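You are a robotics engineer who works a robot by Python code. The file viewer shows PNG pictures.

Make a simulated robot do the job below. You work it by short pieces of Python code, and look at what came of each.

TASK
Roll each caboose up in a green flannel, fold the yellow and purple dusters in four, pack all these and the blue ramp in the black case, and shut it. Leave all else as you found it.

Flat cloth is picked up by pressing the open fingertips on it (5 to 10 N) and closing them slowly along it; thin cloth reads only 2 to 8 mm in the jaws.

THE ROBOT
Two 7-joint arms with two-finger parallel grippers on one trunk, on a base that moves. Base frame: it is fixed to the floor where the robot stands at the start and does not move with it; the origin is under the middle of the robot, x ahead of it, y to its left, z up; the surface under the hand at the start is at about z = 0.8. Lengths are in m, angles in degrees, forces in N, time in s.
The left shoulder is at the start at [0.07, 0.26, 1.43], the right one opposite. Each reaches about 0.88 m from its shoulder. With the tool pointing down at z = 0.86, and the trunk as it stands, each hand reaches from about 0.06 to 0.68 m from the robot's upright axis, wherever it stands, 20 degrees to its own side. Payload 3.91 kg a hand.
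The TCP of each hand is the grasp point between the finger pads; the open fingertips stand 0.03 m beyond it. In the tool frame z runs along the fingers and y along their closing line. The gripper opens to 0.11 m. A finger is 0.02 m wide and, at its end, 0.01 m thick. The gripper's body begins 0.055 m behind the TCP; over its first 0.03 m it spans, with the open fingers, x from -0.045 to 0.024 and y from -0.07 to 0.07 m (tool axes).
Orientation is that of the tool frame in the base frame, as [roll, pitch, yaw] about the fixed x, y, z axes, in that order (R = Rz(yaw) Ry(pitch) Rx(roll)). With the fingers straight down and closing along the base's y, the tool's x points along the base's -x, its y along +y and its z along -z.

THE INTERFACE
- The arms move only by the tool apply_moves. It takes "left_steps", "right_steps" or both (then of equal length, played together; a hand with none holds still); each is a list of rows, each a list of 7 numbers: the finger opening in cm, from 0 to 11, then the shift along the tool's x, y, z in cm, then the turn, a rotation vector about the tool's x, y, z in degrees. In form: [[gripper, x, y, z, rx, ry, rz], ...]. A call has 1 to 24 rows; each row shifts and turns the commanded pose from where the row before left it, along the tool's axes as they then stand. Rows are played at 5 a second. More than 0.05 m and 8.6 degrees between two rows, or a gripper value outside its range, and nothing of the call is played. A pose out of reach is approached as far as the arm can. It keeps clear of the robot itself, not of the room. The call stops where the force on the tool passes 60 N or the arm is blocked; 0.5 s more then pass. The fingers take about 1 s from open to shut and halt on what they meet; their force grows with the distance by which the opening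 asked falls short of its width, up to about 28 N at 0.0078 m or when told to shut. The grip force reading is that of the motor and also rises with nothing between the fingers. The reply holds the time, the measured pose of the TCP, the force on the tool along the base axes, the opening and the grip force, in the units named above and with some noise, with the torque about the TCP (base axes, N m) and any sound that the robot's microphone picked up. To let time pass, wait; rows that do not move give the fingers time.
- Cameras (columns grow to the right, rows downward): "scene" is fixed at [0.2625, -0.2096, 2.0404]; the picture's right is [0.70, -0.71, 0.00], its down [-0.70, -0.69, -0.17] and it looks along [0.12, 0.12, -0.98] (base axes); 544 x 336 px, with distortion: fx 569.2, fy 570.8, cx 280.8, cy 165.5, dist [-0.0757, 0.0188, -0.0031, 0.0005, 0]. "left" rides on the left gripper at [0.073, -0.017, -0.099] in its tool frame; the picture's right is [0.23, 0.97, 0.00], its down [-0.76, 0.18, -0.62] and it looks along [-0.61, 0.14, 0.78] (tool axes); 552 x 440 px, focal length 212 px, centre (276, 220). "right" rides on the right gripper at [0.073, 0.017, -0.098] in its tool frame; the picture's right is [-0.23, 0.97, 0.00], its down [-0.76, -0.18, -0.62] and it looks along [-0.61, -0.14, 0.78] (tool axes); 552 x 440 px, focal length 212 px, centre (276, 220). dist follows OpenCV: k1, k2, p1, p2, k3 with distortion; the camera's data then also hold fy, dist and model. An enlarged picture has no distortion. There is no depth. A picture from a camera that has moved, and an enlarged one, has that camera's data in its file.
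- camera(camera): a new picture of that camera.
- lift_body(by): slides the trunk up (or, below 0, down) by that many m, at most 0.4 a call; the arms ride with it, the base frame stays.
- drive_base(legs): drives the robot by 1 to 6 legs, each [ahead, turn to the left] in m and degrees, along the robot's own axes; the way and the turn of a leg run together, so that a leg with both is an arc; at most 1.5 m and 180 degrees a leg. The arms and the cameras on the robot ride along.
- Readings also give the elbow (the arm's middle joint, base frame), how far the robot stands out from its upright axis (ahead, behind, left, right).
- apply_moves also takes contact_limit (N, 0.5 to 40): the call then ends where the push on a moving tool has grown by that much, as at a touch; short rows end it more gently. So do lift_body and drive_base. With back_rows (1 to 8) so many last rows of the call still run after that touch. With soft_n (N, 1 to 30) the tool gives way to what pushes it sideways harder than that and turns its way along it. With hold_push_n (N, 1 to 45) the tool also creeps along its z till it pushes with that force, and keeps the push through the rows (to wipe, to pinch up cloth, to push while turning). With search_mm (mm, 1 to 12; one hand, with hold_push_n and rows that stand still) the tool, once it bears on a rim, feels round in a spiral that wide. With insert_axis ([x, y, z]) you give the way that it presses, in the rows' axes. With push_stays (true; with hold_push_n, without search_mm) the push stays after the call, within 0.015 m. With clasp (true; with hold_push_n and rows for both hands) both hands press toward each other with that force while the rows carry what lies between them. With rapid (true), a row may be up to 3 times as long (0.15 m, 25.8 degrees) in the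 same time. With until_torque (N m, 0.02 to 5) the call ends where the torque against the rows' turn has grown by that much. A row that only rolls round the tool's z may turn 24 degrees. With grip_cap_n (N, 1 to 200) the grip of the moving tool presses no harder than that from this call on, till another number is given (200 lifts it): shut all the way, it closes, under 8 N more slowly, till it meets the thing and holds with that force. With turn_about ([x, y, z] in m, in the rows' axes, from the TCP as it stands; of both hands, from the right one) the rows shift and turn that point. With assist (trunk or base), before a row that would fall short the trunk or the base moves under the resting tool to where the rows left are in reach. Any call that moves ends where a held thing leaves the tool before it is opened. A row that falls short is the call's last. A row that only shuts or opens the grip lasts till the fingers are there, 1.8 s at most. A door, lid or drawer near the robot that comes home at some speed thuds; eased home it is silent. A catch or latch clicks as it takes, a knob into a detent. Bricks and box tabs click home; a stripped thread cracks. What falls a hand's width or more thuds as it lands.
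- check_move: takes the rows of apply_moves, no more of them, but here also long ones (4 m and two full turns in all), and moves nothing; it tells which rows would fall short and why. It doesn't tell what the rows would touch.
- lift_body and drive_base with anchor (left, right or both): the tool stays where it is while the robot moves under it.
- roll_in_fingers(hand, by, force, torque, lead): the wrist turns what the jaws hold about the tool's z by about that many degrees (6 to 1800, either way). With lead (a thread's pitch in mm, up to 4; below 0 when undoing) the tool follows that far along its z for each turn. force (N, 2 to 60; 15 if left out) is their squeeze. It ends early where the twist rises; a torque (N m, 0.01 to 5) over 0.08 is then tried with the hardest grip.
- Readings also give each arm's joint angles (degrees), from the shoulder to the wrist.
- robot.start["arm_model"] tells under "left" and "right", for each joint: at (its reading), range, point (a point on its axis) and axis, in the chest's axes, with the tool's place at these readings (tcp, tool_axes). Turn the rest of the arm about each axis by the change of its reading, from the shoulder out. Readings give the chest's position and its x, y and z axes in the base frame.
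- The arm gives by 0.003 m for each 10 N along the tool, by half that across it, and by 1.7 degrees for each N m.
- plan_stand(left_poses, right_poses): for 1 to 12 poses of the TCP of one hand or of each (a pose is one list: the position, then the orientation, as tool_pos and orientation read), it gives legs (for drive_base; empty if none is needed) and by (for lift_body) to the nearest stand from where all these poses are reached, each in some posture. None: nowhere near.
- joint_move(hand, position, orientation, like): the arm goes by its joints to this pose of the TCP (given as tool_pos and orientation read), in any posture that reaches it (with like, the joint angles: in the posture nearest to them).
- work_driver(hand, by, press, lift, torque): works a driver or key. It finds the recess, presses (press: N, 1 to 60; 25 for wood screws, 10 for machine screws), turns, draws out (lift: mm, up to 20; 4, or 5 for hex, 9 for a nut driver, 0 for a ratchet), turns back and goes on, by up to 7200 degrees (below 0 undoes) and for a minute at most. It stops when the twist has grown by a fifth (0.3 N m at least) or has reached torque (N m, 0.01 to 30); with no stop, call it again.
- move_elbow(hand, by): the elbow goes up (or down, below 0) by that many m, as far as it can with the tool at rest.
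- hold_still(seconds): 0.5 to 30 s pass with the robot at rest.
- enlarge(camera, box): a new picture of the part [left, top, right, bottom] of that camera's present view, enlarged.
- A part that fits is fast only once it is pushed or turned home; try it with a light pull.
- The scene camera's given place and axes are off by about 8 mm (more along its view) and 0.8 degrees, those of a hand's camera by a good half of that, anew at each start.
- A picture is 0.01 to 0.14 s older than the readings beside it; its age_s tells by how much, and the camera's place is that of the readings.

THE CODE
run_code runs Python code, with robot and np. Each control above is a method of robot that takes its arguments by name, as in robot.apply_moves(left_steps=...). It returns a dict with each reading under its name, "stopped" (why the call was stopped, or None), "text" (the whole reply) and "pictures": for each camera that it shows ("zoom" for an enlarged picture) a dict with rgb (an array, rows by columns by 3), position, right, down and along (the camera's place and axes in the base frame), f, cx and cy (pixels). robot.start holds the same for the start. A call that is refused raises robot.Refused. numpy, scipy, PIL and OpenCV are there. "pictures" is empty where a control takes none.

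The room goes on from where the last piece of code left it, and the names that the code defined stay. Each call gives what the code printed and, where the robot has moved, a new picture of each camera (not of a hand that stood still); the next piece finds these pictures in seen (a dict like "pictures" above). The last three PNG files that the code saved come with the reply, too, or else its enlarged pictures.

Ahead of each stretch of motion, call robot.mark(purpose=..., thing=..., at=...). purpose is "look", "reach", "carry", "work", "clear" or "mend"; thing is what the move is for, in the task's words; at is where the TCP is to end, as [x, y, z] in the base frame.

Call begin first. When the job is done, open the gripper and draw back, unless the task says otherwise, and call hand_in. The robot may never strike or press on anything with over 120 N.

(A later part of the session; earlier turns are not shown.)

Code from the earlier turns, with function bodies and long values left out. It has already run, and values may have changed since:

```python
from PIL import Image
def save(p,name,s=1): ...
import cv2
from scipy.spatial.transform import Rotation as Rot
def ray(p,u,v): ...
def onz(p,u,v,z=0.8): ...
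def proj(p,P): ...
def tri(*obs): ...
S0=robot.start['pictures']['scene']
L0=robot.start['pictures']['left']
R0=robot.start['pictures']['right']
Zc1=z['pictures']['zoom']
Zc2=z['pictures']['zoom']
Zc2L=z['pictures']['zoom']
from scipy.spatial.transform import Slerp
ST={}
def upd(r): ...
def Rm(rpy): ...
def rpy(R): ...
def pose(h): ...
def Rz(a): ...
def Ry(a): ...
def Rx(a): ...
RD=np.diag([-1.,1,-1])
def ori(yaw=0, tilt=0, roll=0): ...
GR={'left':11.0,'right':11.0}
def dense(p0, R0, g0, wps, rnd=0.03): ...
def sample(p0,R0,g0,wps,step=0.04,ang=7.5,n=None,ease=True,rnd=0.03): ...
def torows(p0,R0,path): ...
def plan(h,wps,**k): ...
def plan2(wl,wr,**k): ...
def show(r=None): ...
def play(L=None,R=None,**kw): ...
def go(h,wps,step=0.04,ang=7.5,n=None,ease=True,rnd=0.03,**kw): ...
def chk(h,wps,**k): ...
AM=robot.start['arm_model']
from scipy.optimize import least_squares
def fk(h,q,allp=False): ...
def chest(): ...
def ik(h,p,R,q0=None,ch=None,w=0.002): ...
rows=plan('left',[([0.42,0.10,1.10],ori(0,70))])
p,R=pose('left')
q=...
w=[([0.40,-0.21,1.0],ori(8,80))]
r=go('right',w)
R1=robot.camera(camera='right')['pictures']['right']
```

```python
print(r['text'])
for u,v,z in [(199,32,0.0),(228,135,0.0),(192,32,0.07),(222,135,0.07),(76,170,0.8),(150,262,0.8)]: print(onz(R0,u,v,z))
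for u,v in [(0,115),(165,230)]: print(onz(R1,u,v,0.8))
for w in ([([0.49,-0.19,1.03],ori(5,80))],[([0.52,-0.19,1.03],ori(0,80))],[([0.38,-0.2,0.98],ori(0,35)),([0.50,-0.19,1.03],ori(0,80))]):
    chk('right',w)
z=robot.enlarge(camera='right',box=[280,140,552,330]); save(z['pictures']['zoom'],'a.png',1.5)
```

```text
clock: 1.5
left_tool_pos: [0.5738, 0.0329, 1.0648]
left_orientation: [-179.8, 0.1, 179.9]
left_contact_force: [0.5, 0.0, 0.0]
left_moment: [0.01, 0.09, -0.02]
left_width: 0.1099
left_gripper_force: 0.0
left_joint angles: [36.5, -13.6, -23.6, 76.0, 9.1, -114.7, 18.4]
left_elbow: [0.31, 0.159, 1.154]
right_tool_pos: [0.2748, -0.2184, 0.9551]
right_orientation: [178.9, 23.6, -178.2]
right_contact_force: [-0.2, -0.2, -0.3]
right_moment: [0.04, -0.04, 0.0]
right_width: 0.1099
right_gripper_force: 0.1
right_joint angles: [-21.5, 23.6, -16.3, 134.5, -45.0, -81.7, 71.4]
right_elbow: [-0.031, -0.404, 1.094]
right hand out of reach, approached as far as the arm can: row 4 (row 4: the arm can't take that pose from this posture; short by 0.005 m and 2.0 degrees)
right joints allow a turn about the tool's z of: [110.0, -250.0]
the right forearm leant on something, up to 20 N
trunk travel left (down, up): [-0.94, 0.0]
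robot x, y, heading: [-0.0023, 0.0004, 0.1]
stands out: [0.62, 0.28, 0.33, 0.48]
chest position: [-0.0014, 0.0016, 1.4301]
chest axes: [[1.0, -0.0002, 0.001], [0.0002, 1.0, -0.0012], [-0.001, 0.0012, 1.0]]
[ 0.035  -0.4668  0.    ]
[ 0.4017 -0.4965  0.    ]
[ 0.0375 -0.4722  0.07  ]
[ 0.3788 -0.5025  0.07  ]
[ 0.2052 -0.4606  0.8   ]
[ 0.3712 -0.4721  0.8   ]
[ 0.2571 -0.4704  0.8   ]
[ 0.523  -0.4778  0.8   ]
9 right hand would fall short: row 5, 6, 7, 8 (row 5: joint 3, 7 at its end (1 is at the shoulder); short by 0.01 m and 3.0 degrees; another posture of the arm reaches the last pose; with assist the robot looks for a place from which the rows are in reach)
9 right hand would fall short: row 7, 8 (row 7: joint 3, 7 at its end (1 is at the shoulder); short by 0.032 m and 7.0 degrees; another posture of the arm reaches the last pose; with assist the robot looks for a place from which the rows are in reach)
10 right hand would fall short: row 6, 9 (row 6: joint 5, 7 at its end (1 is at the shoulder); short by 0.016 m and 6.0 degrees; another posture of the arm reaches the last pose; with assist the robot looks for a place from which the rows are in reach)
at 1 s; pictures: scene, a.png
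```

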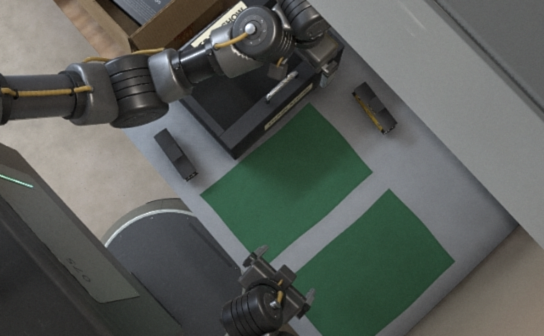

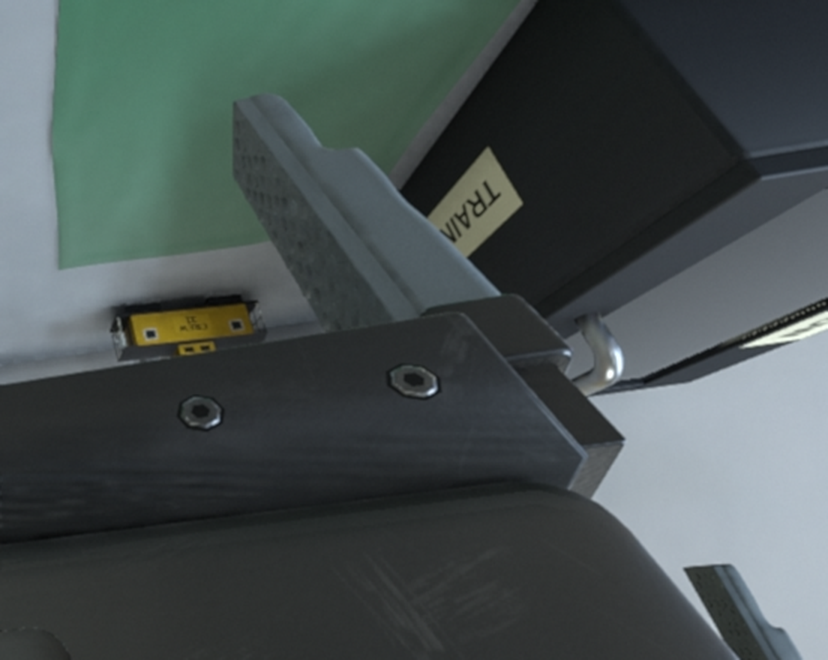

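```python
def ikp(h,p,R,ch=None,q5=0,q0=None):
    # posture with joint 5 near q5 (arm plane upright)
    c,C=ch if ch is not None else chest()
    pl=C.T@(np.array(p)-c);Rl=C.T@R;rg=np.array(AM[h]['range'])
    best=None
    for j7 in (0,90,-90):
        s0=np.array([0,5,0,100,q5,-80,j7],float) if q0 is None else np.array(q0,float)
        def f(q):
            a,B=fk(h,q);return np.r_[(a-pl)*100,Rot.from_matrix(Rl.T@B).as_rotvec()*30,(q[4]-q5)*0.003]
        s=least_squares(f,np.clip(s0,rg[:,0]+.01,rg[:,1]-.01),bounds=(rg[:,0],rg[:,1]))
        if best is None or s.cost<best.cost-1e-6:best=s
        if best.cost<1e-4 or q0 is not None:break
    a,B,pts=fk(h,best.x,True)
    return best.x,np.linalg.norm(a-pl),np.degrees(np.linalg.norm(Rot.from_matrix(Rl.T@B).as_rotvec())),(C@pts.T).T+c
def jpath(h,q1,q0=None,n=8):
    c,C=chest();q0=np.array(ST[h+'_joint angles'] if q0 is None else q0)
    for t in np.linspace(0,1,n+1):
        a,B,pts=fk(h,q0+(q1-q0)*t,True)
        print(round(t,2),'tcp',(C@a+c).round(3),'z',(C@B[:,2]).round(2),'el',(C@pts[3]+c).round(3),'wr',(C@pts[5]+c).round(3))
def sim(h,wps,q=None,p0=None,R0=None,every=1,ch=None,**k):
    p,R=pose(h) if p0 is None else (p0,R0)
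    for i,(a,B,g) in enumerate(sample(p,R,GR[h],wps,**k)):
        q,e,ea,pts=ik(h,a,B,q,ch=ch)
        if i%every==0 or e>0.002: print(i+1,a.round(3),q.round(0),round(e,4),round(ea,1),'el',pts[3].round(2))
    return q
sim('right',[([0.40,-0.21,1.0],ori(8,80))],q=robot.start['right_joint angles'],p0=np.array(robot.start['right_tool_pos']),R0=RD)
q1,e,ea,pts=ikp('right',[0.50,-0.22,1.03],ori(5,85));print(q1,e,ea,pts[3]);jpath('right',q1)
```

```text
1 [ 0.233 -0.223  0.938] [ -28.    6.  -11.  132.   -2. -100.   14.] 0.0 0.0 el [-0.08 -0.29  1.08]
2 [ 0.249 -0.222  0.944] [-29.   8. -12. 134.  -5. -93.  18.] 0.0 0.0 el [-0.08 -0.31  1.09]
3 [ 0.265 -0.221  0.95 ] [-28.  14. -13. 134. -14. -85.  31.] 0.0 0.0 el [-0.08 -0.34  1.09]
4 [ 0.281 -0.219  0.956] [-12.  30. -24. 134. -67. -81. 102.] 0.0002 0.0 el [ 0.03 -0.44  1.1 ]
5 [ 0.297 -0.218  0.962] [ 24.  40. -74. 134. -84. -88. 160.] 0.0001 0.0 el [ 0.2  -0.48  1.15]
6 [ 0.313 -0.217  0.968] [ 35.  38. -91. 132. -84. -96. 172.] 0.0014 0.3 el [ 0.25 -0.47  1.17]
7 [ 0.329 -0.216  0.974] [  68.   20. -147.  131.  -33. -103.  172.] 0.0051 1.5 el [ 0.39 -0.37  1.27]
8 [ 0.345 -0.214  0.98 ] [  67.   19. -147.  129.  -33. -109.  172.] 0.0094 2.7 el [ 0.39 -0.36  1.26]
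9 [ 0.361 -0.213  0.985] [  66.   17. -147.  126.  -34. -115.  172.] 0.0142 4.0 el [ 0.39 -0.35  1.26]
10 [ 0.377 -0.212  0.991] [  68.   16. -147.  123.  -34. -115.  172.] 0.0197 6.4 el [ 0.4  -0.34  1.27]
11 [ 0.393 -0.211  0.997] [  69.   14. -147.  120.  -33. -115.  172.] 0.0296 9.4 el [ 0.41 -0.33  1.28]
12 [ 0.4  -0.21  1.  ] [  70.   13. -147.  118.  -33. -115.  172.] 0.0345 10.8 el [ 0.41 -0.33  1.28]
[-14.8526   1.1071  -4.89   108.659    0.      -8.827   -0.1138] 6.379740865866218e-14 5.684083914759951e-12 [ 0.0017 -0.2636  1.0569]
0.0 tcp [ 0.275 -0.218  0.955] z [ 0.4   0.03 -0.92] el [-0.032 -0.402  1.094] wr [ 0.199 -0.224  1.129]
0.12 tcp [ 0.303 -0.193  0.954] z [ 0.45  0.16 -0.88] el [-0.029 -0.386  1.086] wr [ 0.218 -0.224  1.121]
0.25 tcp [ 0.335 -0.173  0.958] z [ 0.52  0.27 -0.81] el [-0.026 -0.369  1.08 ] wr [ 0.237 -0.224  1.112]
0.38 tcp [ 0.369 -0.162  0.967] z [ 0.61  0.34 -0.72] el [-0.022 -0.352  1.074] wr [ 0.253 -0.226  1.103]
0.5 tcp [ 0.403 -0.158  0.979] z [ 0.71  0.37 -0.6 ] el [-0.018 -0.334  1.069] wr [ 0.269 -0.228  1.093]
0.62 tcp [ 0.435 -0.164  0.992] z [ 0.81  0.35 -0.48] el [-0.013 -0.317  1.064] wr [ 0.282 -0.231  1.083]
0.75 tcp [ 0.463 -0.177  1.006] z [ 0.89  0.3  -0.34] el [-0.009 -0.299  1.061] wr [ 0.294 -0.233  1.071]
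0.88 tcp [ 0.485 -0.196  1.019] z [ 0.96  0.21 -0.21] el [-0.004 -0.281  1.059] wr [ 0.304 -0.235  1.059]
1.0 tcp [ 0.5  -0.22  1.03] z [ 0.99  0.09 -0.09] el [ 0.002 -0.264  1.057] wr [ 0.311 -0.237  1.047]
at 1 s; pictures: none, as the robot has not moved
```

```python
def warn(r):
    for l in r['text'].split('\n'):
        k=l.split(':')[0]
        if not any(k.endswith(s) or k==s for s in('clock','tool_pos','orientation','contact_force','moment','_width','gripper_force','joint angles','_elbow','trunk travel left (down, up)','robot x, y, heading','stands out','chest position','chest axes')) and 'joints allow a turn' not in l: print('  !!',l)
_upd=upd
def upd(r):
    _upd(r);warn(r);return r
def jm(h,p,R,like):
    return upd(robot.joint_move(hand=h,position=[float(x) for x in p],orientation=[float(x) for x in rpy(R)],like=[float(x) for x in like]))
robot.mark(purpose='look',thing='dusters, blue ramp and the overhang above the table',at=[0.50,-0.22,1.03])
r=jm('right',[0.50,-0.22,1.03],ori(5,85),q1);show(r)
R2=robot.camera(camera='right')['pictures']['right'];save(R2,'a.png',2)
```

```text
!! the right forearm leant on something, up to 8 N
left [0.5751, 0.0318, 1.0641] [-179.9, 0.0, 179.9] F [0.0, 0.3, 0.4] w 0.1099 gf 0.0 el [0.31, 0.159, 1.154] q [36.5, -13.6, -23.6, 75.9, 9.1, -114.7, 18.4]
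right [0.5004, -0.22, 1.0299] [-179.7, 84.8, -174.7] F [0.1, -0.1, 0.2] w 0.1099 gf 0.0 el [0.002, -0.266, 1.057] q [-14.9, 1.3, -5.5, 108.9, 0.8, -9.2, -0.2]
t 3.6 base [-0.0022, 0.0004, 0.1] chest [0.0001, 0.0001, 1.4302] out [0.62, 0.28, 0.33, 0.32]
at 4 s; pictures: scene, right, a.png
```

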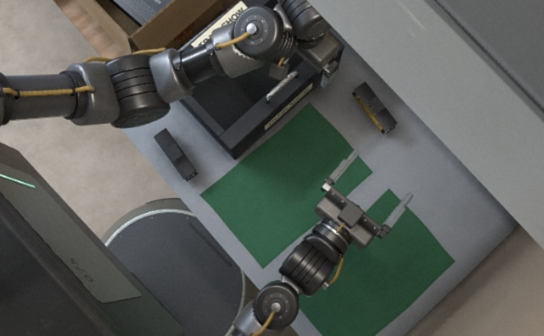

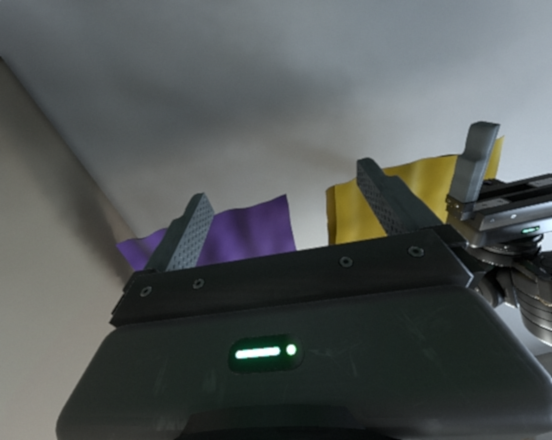

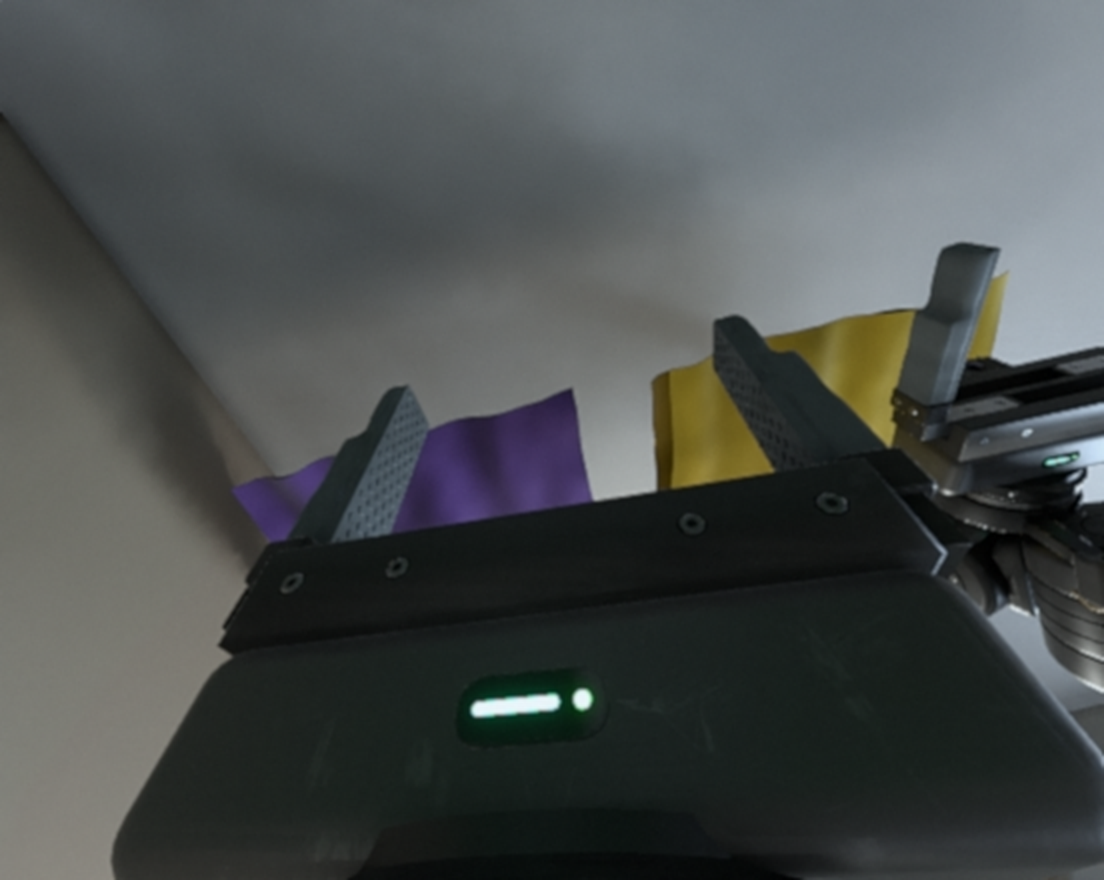

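```python
z=robot.enlarge(camera='right',box=[100,100,552,290]); ZR2=z['pictures']['zoom']
w=[([0.475,-0.222,1.125],ori(5,115))]
sim('right',w);c=chk('right',w)
if 'every row' in c['text']:
    robot.mark(purpose='look',thing='dusters and the overhang above the table',at=w[-1][0])
    r=go('right',w);show(r)
    R3=robot.camera(camera='right')['pictures']['right'];save(R3['rgb'][::-1,::-1],'a.png',2)
```

```text
1 [ 0.498 -0.22   1.04 ] [-15.   1.  -6. 109.   1.  -6.  -0.] 0.0 0.0 el [-0.   -0.27  1.06]
2 [ 0.493 -0.221  1.059] [-16.   2.  -6. 110.   1.   1.  -0.] 0.0 0.0 el [-0.01 -0.27  1.06]
3 [ 0.487 -0.221  1.078] [-17.   2.  -6. 110.   1.   7.  -0.] 0.0 0.0 el [-0.01 -0.27  1.06]
4 [ 0.482 -0.221  1.097] [-17.   2.  -6. 110.   1.  13.  -0.] 0.0 0.0 el [-0.01 -0.27  1.06]
5 [ 0.477 -0.222  1.116] [-16.   2.  -6. 110.   1.  19.  -0.] 0.0 0.0 el [-0.01 -0.27  1.06]
6 [ 0.475 -0.222  1.125] [-16.   2.  -6. 109.   1.  22.  -0.] 0.0 0.0 el [-0.01 -0.27  1.06]
6 every row is in reach
left [0.5751, 0.0317, 1.0641] [-179.9, 0.0, 179.9] F [0.0, 0.3, 0.4] w 0.1099 gf 0.1 el [0.31, 0.159, 1.154] q [36.5, -13.6, -23.6, 75.9, 9.1, -114.7, 18.4]
right [0.4738, -0.2223, 1.1251] [-0.1, 65.1, 4.8] F [0.2, -0.1, -0.1] w 0.1099 gf 0.0 el [-0.007, -0.268, 1.059] q [-16.4, 1.6, -5.7, 109.7, 1.0, 21.7, -0.2]
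t 5.3 base [-0.0022, 0.0004, 0.1] chest [0.0002, -0.0001, 1.4302] out [0.62, 0.28, 0.33, 0.32]
at 5 s; pictures: scene, right, a.png
```

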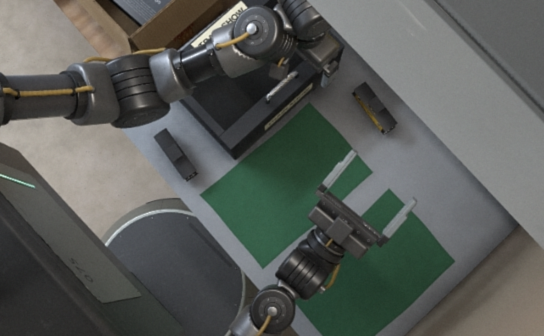

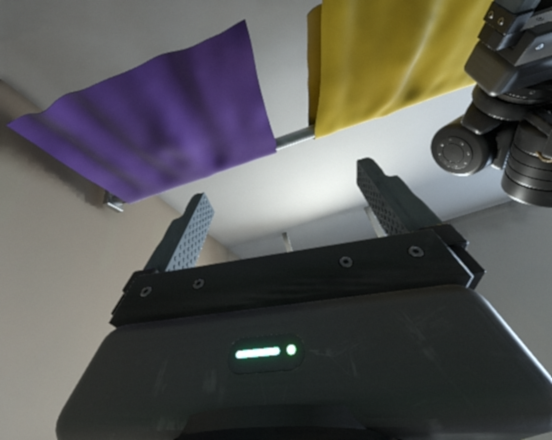

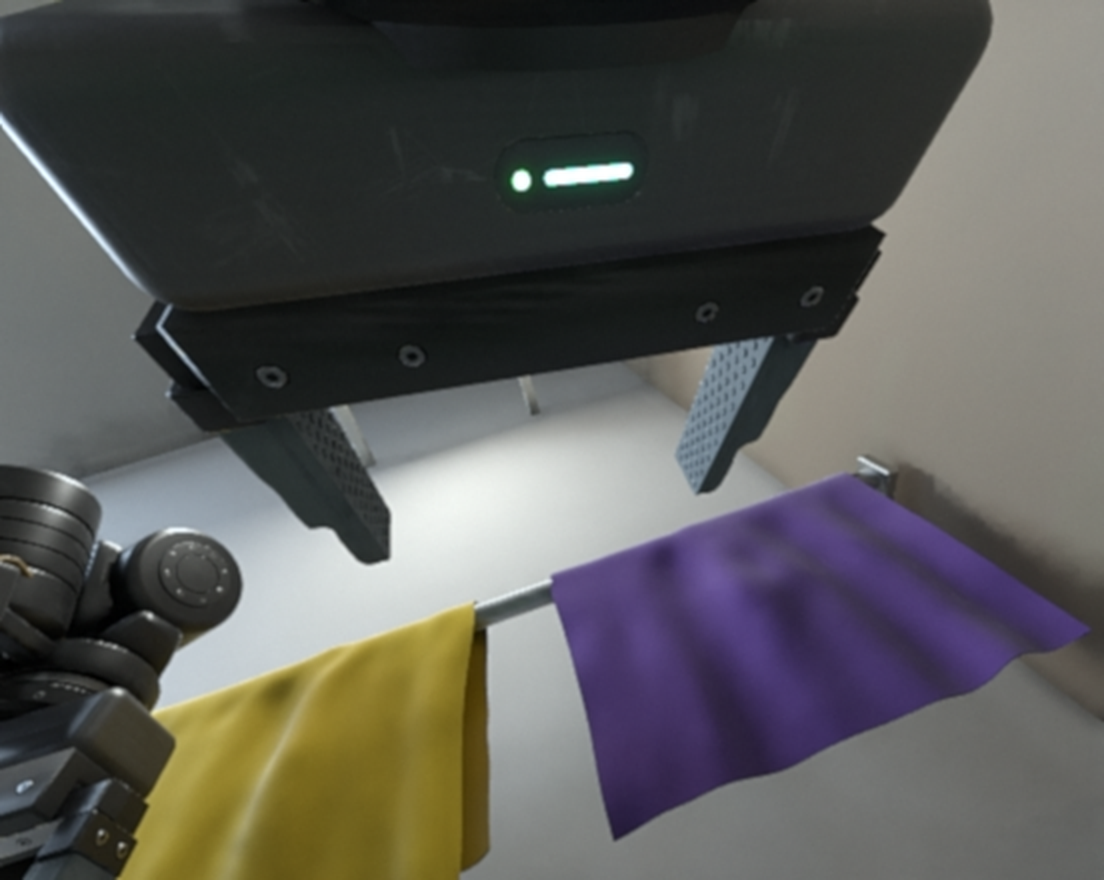

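```python
print(R2['position'],R3['position'])
print('purple corner L',tri((R2,286.5,194.5),(R3,245,20)))
print('purple corner R',tri((R2,116.5,244),(R3,8,125)))
print('yellow back corner',tri((R2,326,190),(R3,308,13)))
def onx(p,u,v,x):
    o,d=ray(p,u,v); return o+d*(x-o[0])/d[0]
def ony(p,u,v,y):
    o,d=ray(p,u,v); return o+d*(y-o[1])/d[1]
for x in (0.64,0.66,0.68):
    print(x,'rail',onx(R3,277,145,x),onx(R3,314,131,x),onx(R3,125,203,x),'yel',onx(R2,503,136,x),onx(R2,334,185,x),onx(L0,0,271,x),onx(L0,40,278,x))
print('shelf at wall',onx(R3,240,257,0.72),onx(R3,365,208,0.735),onx(R3,285,233,0.725),onx(R3,510,200,0.75),onx(R3,440,222,0.75))
z=robot.enlarge(camera='right',box=[0,0,330,260]); ZR3=z['pictures']['zoom'];save(ZR3['rgb'][::-1,::-1],'a.png',2)
z=robot.enlarge(camera='right',box=[200,130,552,300]); save(z['pictures']['zoom']['rgb'][::-1,::-1],'b.png',2)
save(ZR2['rgb'][::-1,::-1],'c.png',2)
```

```text
[ 0.3958 -0.2114  0.9667] [ 0.4149 -0.2098  1.0182]
purple corner L (array([ 0.6907, -0.2105,  1.1124]), [0.0006, 0.0006])
purple corner R (array([ 0.6522, -0.4707,  1.1102]), [0.0034, 0.0034])
yellow back corner (array([ 0.7161, -0.1432,  1.134 ]), [0.0009, 0.0009])
0.64 rail [ 0.64   -0.2126  1.2317] [ 0.64   -0.1604  1.2268] [ 0.64   -0.4713  1.2566] yel [0.64   0.0499 1.0788] [ 0.64   -0.1494  1.0898] [ 0.64   -0.1228  1.0812] [ 0.64   -0.1004  1.0825]
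0.66 rail [ 0.66   -0.2128  1.2506] [ 0.66   -0.156   1.2453] [ 0.66   -0.4946  1.2778] yel [0.66   0.0713 1.088 ] [ 0.66   -0.1443  1.0999] [ 0.66   -0.1428  1.0695] [ 0.66   -0.1172  1.071 ]
0.68 rail [ 0.68   -0.2131  1.2696] [ 0.68   -0.1516  1.2639] [ 0.68   -0.5178  1.299 ] yel [0.68   0.0927 1.0971] [ 0.68   -0.1393  1.11  ] [ 0.68   -0.1628  1.0578] [ 0.68   -0.134   1.0596]
shelf at wall [ 0.72   -0.4855  1.8359] [0.735  0.0195 1.7059] [ 0.725  -0.2696  1.7214] [0.75   0.7289 2.04  ] [0.75   0.4602 2.1154]
at 5 s; pictures: a.png, b.png, c.png
```

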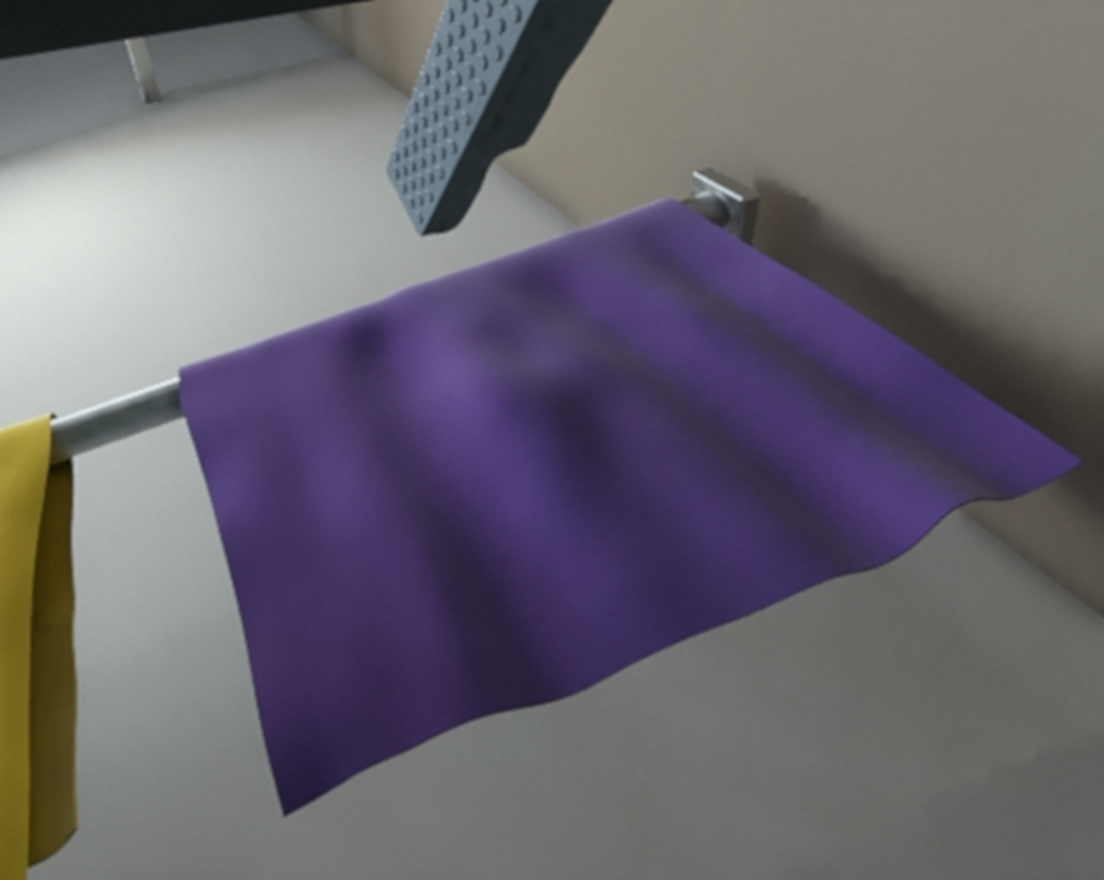

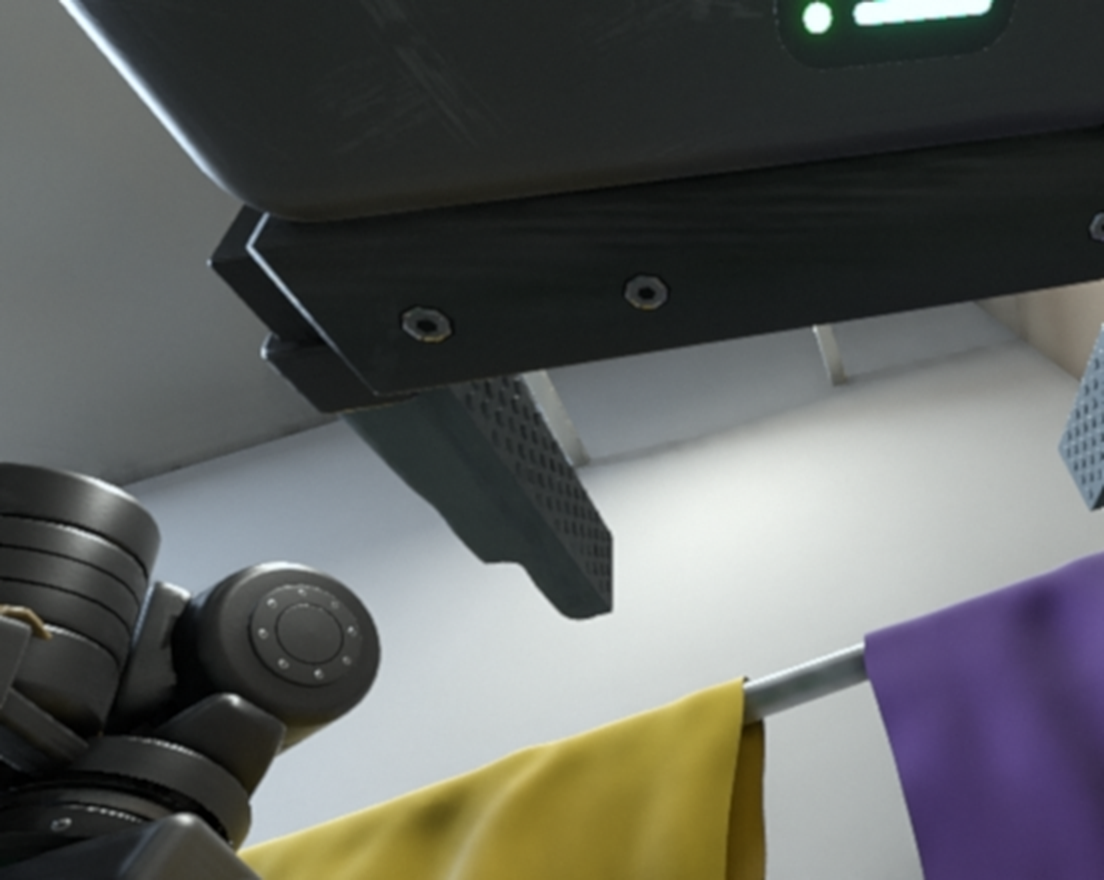

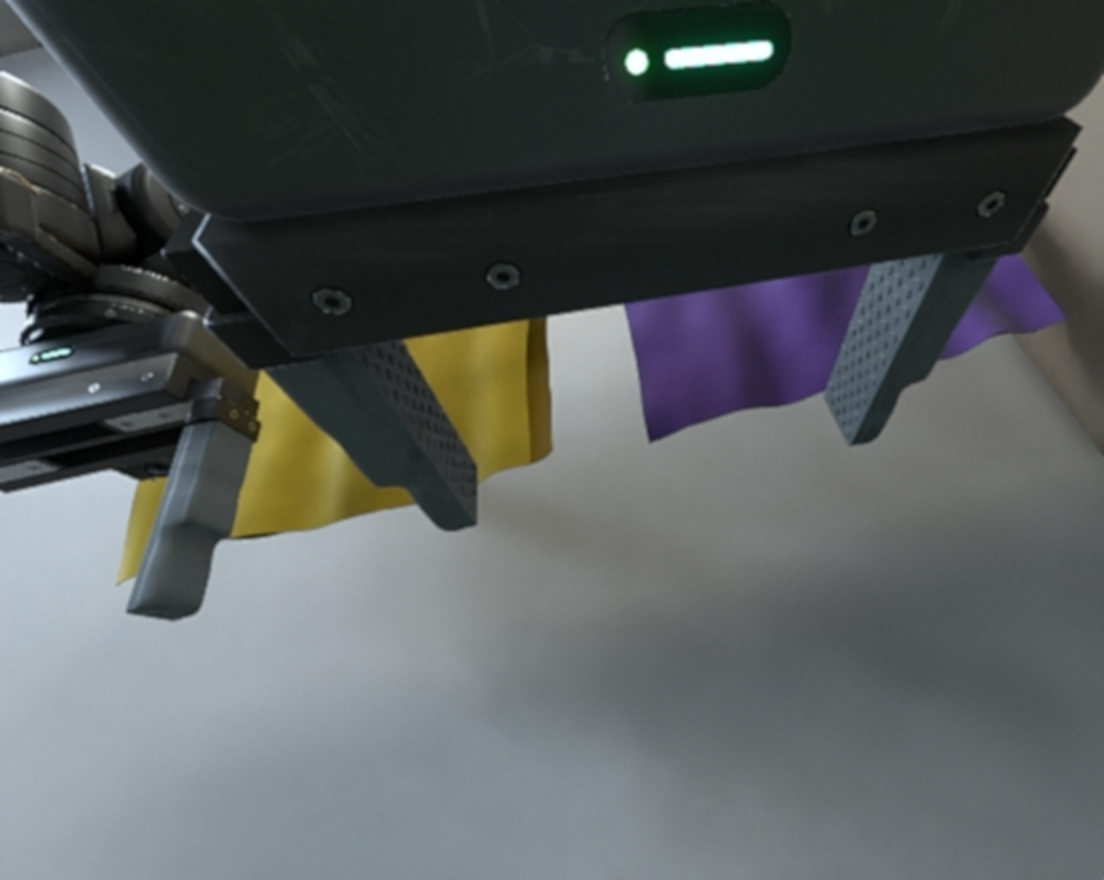

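```python
import time
def crops(items,name,half=14,s=10,cols=4):
    tiles=[]
    for p,u,v in items:
        im=p['rgb'];M=np.array([[s,0,-(u-half)*s],[0,s,-(v-half)*s]],float)
        t=cv2.warpAffine(im,M,(2*half*s,2*half*s),flags=cv2.INTER_CUBIC)
        t=np.clip(t.astype(float)*1.4,0,255).astype(np.uint8)
        c=half*s;cv2.line(t,(c-25,c),(c-5,c),(255,0,0),1);cv2.line(t,(c+5,c),(c+25,c),(255,0,0),1);cv2.line(t,(c,c-25),(c,c-5),(255,0,0),1);cv2.line(t,(c,c+5),(c,c+25),(255,0,0),1)
        cv2.putText(t,f'{len(tiles)}: {u:.1f},{v:.1f}',(3,14),0,0.5,(255,255,0),1);tiles.append(t)
    while len(tiles)%cols:tiles.append(np.zeros_like(tiles[0]))
    Image.fromarray(np.vstack([np.hstack(tiles[i:i+cols]) for i in range(0,len(tiles),cols)])).save(name)
def greenness(im):
    f=im.astype(float);return (f[...,1]-0.5*(f[...,0]+f[...,2]))/(f.sum(-1)/3+5)
def corner(p,u,v,fn=greenness,rad=9):
    g=fn(p['rgb']);s=8
    M=np.array([[s,0,-(u-rad-3)*s],[0,s,-(v-rad-3)*s]],float);n=2*(rad+3)*s
    t=cv2.warpAffine(g.astype(np.float32),M,(n,n),flags=cv2.INTER_LINEAR,borderMode=cv2.BORDER_REPLICATE)
    th=(np.percentile(t,95)+np.percentile(t,20))/2
    cs,_=cv2.findContours((t>th).astype(np.uint8),cv2.RETR_LIST,cv2.CHAIN_APPROX_NONE)
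    c=min(cs,key=lambda c:np.linalg.norm(c[:,0]-n/2,axis=1).min()+(1e3 if len(c)<100 else 0))[:,0].astype(float)
    i=np.argmin(np.linalg.norm(c-n/2,axis=1));c=np.roll(c,-i,0)
    A=np.zeros((2,2));b=np.zeros(2)
    for seg in(c[2*s+4:(rad-1)*s],c[-(rad-1)*s:-2*s-4]):
        m=seg.mean(0);d=np.linalg.svd(seg-m)[2][1];A+=np.outer(d,d);b+=d*(d@m)
    x=np.linalg.solve(A,b)/s+[u-rad-3,v-rad-3];return x
OB=[('f1a',S0,201,195),('f1b',S0,309,103),('f1c',S0,372,172),('f1d',S0,263,268),('f2b',S0,389,189),('f2c',S0,455,261),
('f1b',L0,261,112),('f1c',L0,113,65),('f2b',L0,75,53),
('f1a',R0,516,127),('f1d',R0,320,156),('f2a',R0,279,165),('f2d',R0,121,188),
('f1d',R1,300,39),('f2a',R1,245,51),('f2d',R1,20,90),('f1c',R1,299,215),('f2b',R1,276,218)]
OB=[(n,p,*corner(p,u,v)) for n,p,u,v in OB]
crops([o[1:] for o in OB],'a.png',half=10,s=10,cols=6)
z=robot.enlarge(camera='left',box=[150,135,220,195]); save(z['pictures']['zoom'],'b.png',1.5)
z=robot.enlarge(camera='left',box=[330,175,400,235]); save(z['pictures']['zoom'],'c.png',1.5)
for y in(-0.055,0.055):
    for x in(-0.01,0.01):
        p,R=np.array(robot.start['left_tool_pos']),Rm(robot.start['left_orientation']);print(x,y,proj(L0,p+R@[x,y,0.03]))
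```

```text
-0.01 -0.055 [192.9615 186.4059]
0.01 -0.055 [192.6429 158.9711]
-0.01 0.055 [342.7338 215.4216]
0.01 0.055 [354.6817 193.2501]
at 5 s; pictures: a.png, b.png, c.png
```

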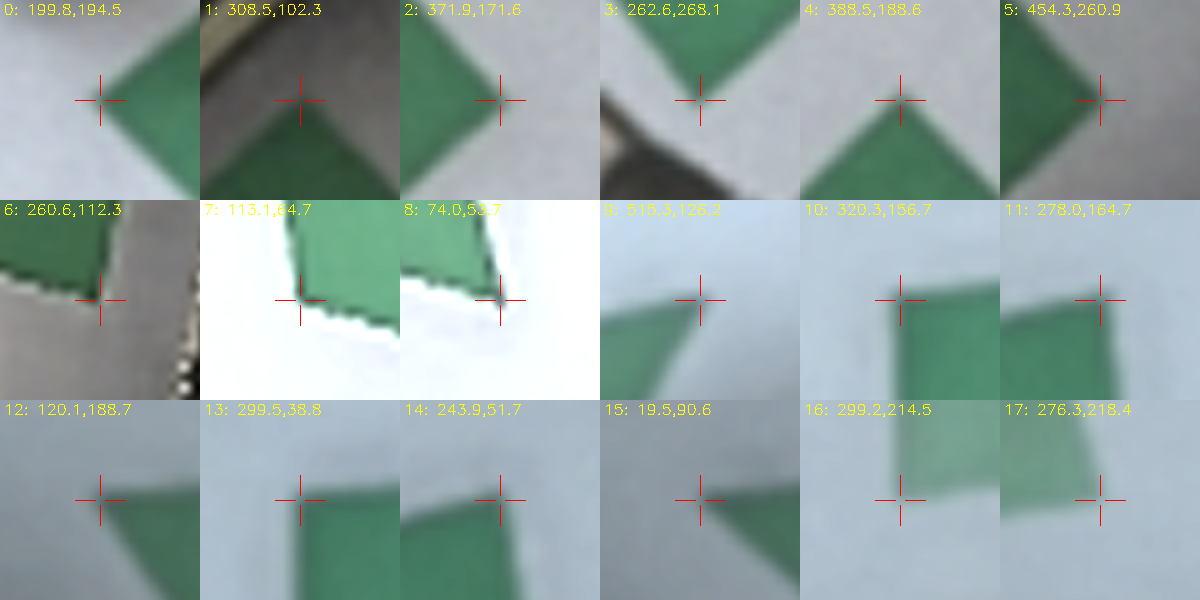

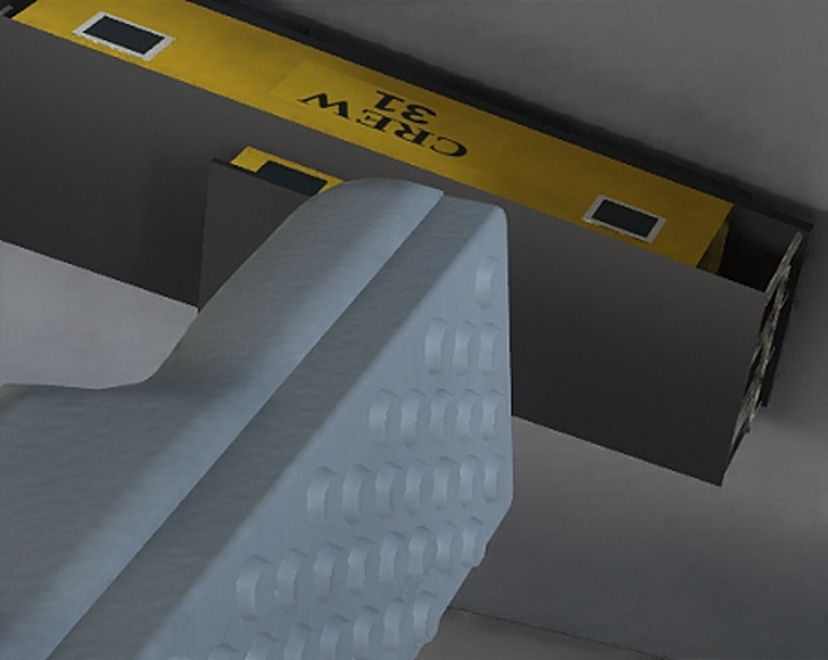

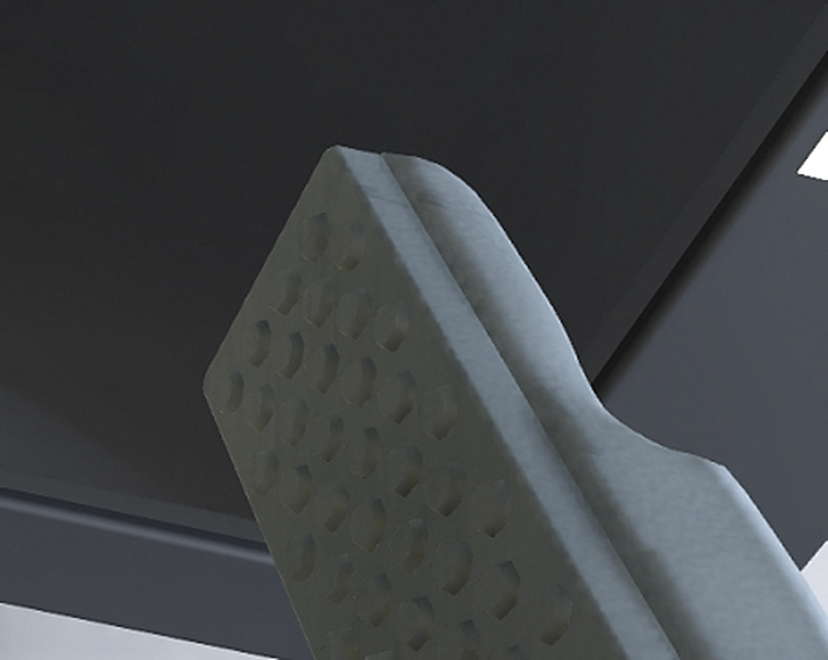

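```python
ZL_a=robot.enlarge(camera='left',box=[150,135,220,195])['pictures']['zoom']
ZL_b=robot.enlarge(camera='left',box=[330,175,400,235])['pictures']['zoom']
print({k:v for k,v in ZL_a.items() if k!='rgb'})
ZR_a=robot.enlarge(camera='right',box=[165,180,240,240])['pictures']['zoom'];save(ZR_a,'a.png',1.5)
ZR_b=robot.enlarge(camera='right',box=[330,145,405,205])['pictures']['zoom'];save(ZR_b,'b.png',1.5)
ZS3=robot.enlarge(camera='scene',box=[310,140,440,250])['pictures']['zoom'];save(ZS3,'c.png',2)
p,R=pose('right');PR3=(p,R)
for y in(-0.055,0.055):
    for x in(-0.01,0.01):
        print(x,y,proj(ZR_a,p+R@[x,y,0.03])*1.5,proj(ZR_b,p+R@[x,y,0.03])*1.5,proj(ZS3,p+R@[x,y,0.03])*2)
```

```text
{'position': array([0.5019, 0.0157, 1.1618]), 'right': array([-0.2253,  0.9743, -0.0001]), 'down': array([0.7623, 0.1764, 0.6228]), 'along': array([ 0.6068,  0.1402, -0.7823]), 'f': 1558.2, 'cx': 943.3, 'cy': 623.3, 'age_s': 0.122}
-0.01 -0.055 [468.0441 388.6913] [-1346.9559   773.7413] [786.7319 278.7715]
0.01 -0.055 [334.066  143.8612] [-1480.934    528.9112] [789.9515 264.1935]
-0.01 0.055 [2120.1933   66.7177] [305.1933 451.7677] [457.9439  18.3638]
0.01 0.055 [2122.0025 -236.7995] [307.0025 148.2505] [467.8151   9.2797]
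at 5 s; pictures: a.png, b.png, c.png
```

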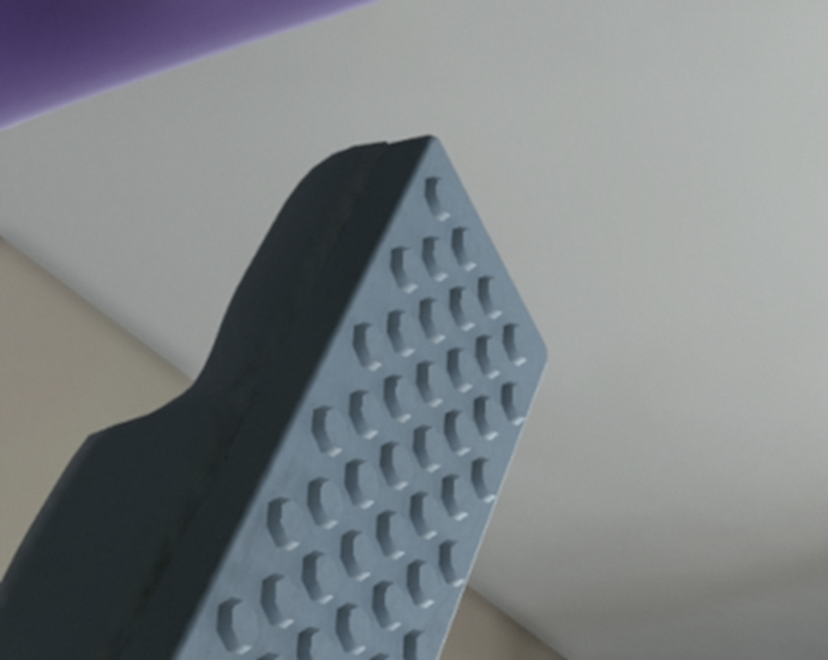

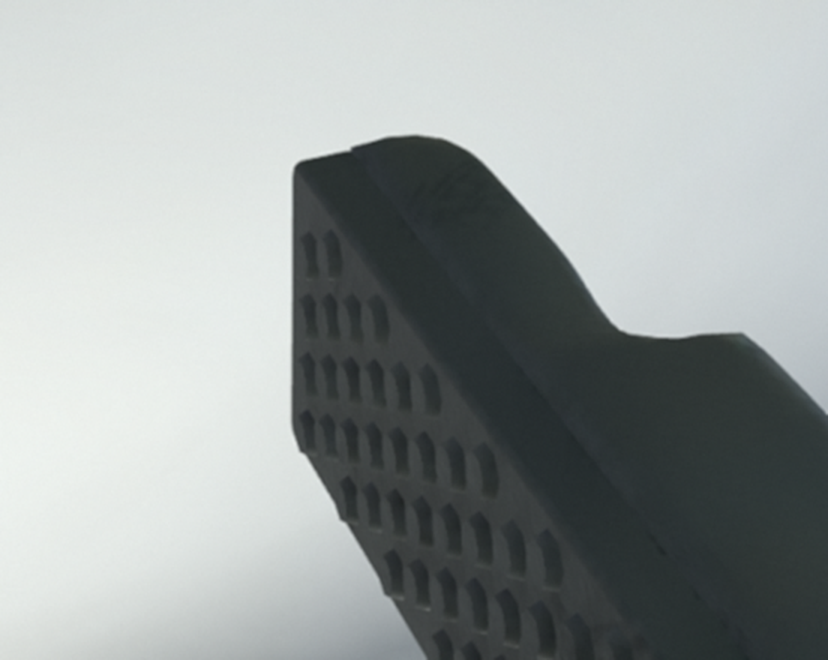

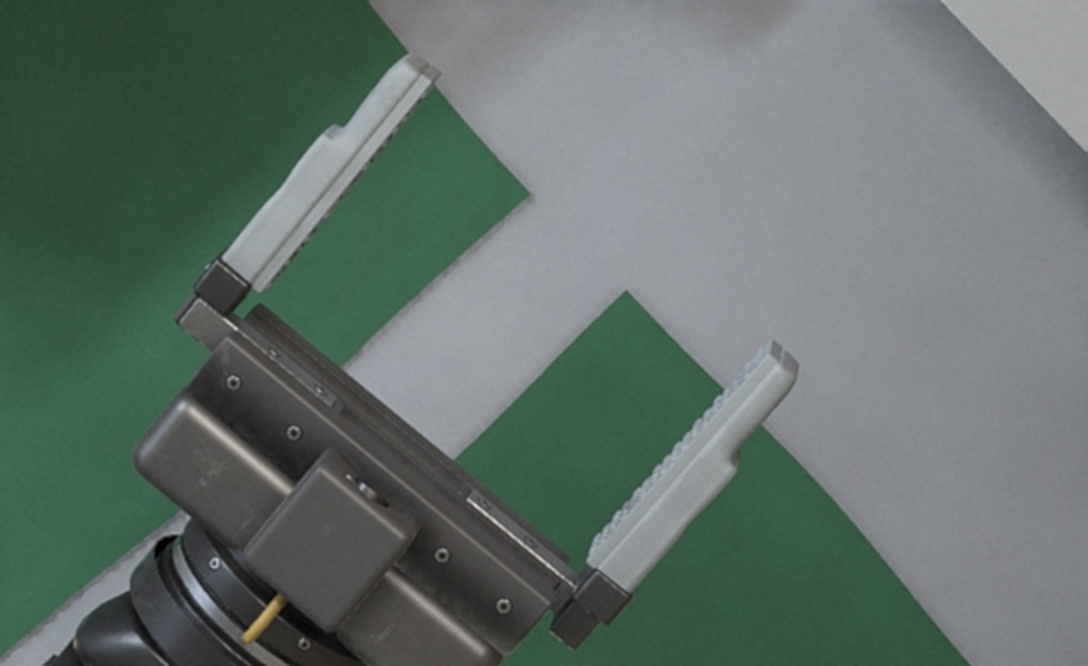

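```python
CAM={}  # camera name -> 6 corrections in camera axes (shift m, turn rad)
def camname(p):
    return p.get('cam') or ('scene' if p['position'][2]>1.9 else None)
def fix(p,name,c=None):
    c=CAM[name] if c is None else c
    B=np.array([p['right'],p['down'],p['along']]).T
    U,_,Vt=np.linalg.svd(B);B=U@Vt
    B2=B@Rot.from_rotvec(c[3:]).as_matrix();q=dict(p)
    q['position']=np.array(p['position'])+B@c[:3];q['right'],q['down'],q['along']=B2.T;q['cam']=name;q['raw']=p
    return q
nm=lambda p:'scene' if p is S0 else('left' if p is L0 else 'right')
OBS=[(n,nm(p),p,u,v,0.5) for n,p,u,v in OB]
pl,Rl=pose('left');pr,Rr=PR3
KN=[]
for cam,Z,P,s,items in[('left',ZL_a,(pl,Rl),1.5,[((.0095,-.055),(505,205)),((-.0095,-.055),(513,505))]),('left',ZL_b,(pl,Rl),1.5,[((.0095,.055),(334,144)),((-.0095,.055),(201,391))]),
   ('right',ZR_a,PR3,1.5,[((.0095,-.055),(435,133)),((-.0095,-.055),(549,355))]),('right',ZR_b,PR3,1.5,[((.0095,.055),(294,163)),((-.0095,.055),(293,432))]),
   ('scene',ZS3,PR3,2,[((.0095,.055),(441,72)),((-.0095,.055),(433,82)),((.0095,-.055),(773,339)),((-.0095,-.055),(770,353))])]:
    for (x,y),(u,v) in items: KN.append((cam,Z,P[0]+P[1]@[x,y,0.0297],u/s-.5,v/s-.5,Z['f']/(212. if cam!='scene' else 570.)*0.8))
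def bundle(zprior=(0.8,0.01)):
    names=sorted({o[0] for o in OBS});cams=['scene','left','right']
    x0=np.r_[np.zeros(18),0.8,np.concatenate([onz(*[o for o in OBS if o[0]==n][0][2:5])[:2] for n in names])]
    def f(x):
        c={k:x[6*i:6*i+6] for i,k in enumerate(cams)};r=[]
        for n,cam,p,u,v,s in OBS:
            i=names.index(n);r+=list((proj(fix(p,cam,c[cam]),[x[19+2*i],x[20+2*i],x[18]])-[u,v])/s)
        for cam,p,X,u,v,s in KN: r+=list((proj(fix(p,cam,c[cam]),X)-[u,v])/s)
        r+=list(c['scene']/[.007,.007,.012,.01,.01,.01])+list(c['left']/[.003,.003,.004,.006,.006,.006])+list(c['right']/[.003,.003,.004,.006,.006,.006])+[(x[18]-zprior[0])/zprior[1]]
        return np.array(r)
    s=least_squares(f,x0,x_scale=0.01);x=s.x
    for i,k in enumerate(cams):CAM[k]=x[6*i:6*i+6];print(k,x[6*i:6*i+3],np.degrees(x[6*i+3:6*i+6]))
    print('z',x[18],'res',np.abs(s.fun).max(),np.sqrt((s.fun**2).mean()))
    return {n:np.array([x[19+2*i],x[20+2*i],x[18]]) for i,n in enumerate(names)}
FP=bundle()
for k,v in FP.items():print(k,v)
def cam(n): return fix(robot.camera(camera=n)['pictures'][n],n)
def zoom(n,box): return fix(robot.enlarge(camera=n,box=[int(b) for b in box])['pictures']['zoom'],n)
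s0,l0,r0,r1,r2,r3=fix(S0,'scene'),fix(L0,'left'),fix(R0,'right'),fix(R1,'right'),fix(R2,'right'),fix(R3,'right')
zc1,zc2,zc2l=fix(Zc1,'scene'),fix(Zc2,'scene'),fix(Zc2L,'left')
k=1/1.5
print('roof near-left',tri((zc2,263*k,125*k),(zc2l,662*k,378*k)))
print('roof far-left',tri((zc2,342*k,72*k),(zc2l,634*k,503*k)))
print('roof near-right',tri((zc2,467*k,386*k),(zc2l,106*k,177*k)))
print('roof far-right',tri((zc2,543*k,331*k),(zc2l,106*k,324*k)))
print('cupola near-right',tri((zc2,408*k,276*k),(zc2l,300*k,291*k)))
print('floor near-right',tri((zc2,455*k,405*k),(zc2l,165*k,140*k)))
```

```text
scene [ 0.0049 -0.0104  0.015 ] [ 0.3651  0.219  -0.4369]
left [-0.0008  0.0031  0.0015] [-0.1061 -0.2524  0.0828]
right [-0.0034  0.0019 -0.0098] [-0.2456  0.2041 -0.0253]
z 0.7982872724593554 res 2.444755683325708 0.6012027385121296
f1a [0.2689 0.031  0.7983]
f1b [0.5848 0.0079 0.7983]
f1c [ 0.5707 -0.202   0.7983]
f1d [ 0.2554 -0.1787  0.7983]
f2a [ 0.2542 -0.229   0.7983]
f2b [ 0.5697 -0.2517  0.7983]
f2c [ 0.5554 -0.4612  0.7983]
f2d [ 0.2394 -0.4389  0.7983]
roof near-left (array([ 0.6651, -0.0475,  0.8336]), [0.0003, 0.0003])
roof far-left (array([ 0.7005, -0.0532,  0.8297]), [0.0001, 0.0001])
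roof near-right (array([ 0.6463, -0.1626,  0.8343]), [0.0005, 0.0005])
roof far-right (array([ 0.6796, -0.1679,  0.8342]), [0.0003, 0.0003])
cupola near-right (array([ 0.6581, -0.1217,  0.8428]), [0.0003, 0.0003])
floor near-right (array([ 0.6468, -0.1633,  0.8068]), [0.0005, 0.0005])
at 5 s; pictures: none, as the robot has not moved
```

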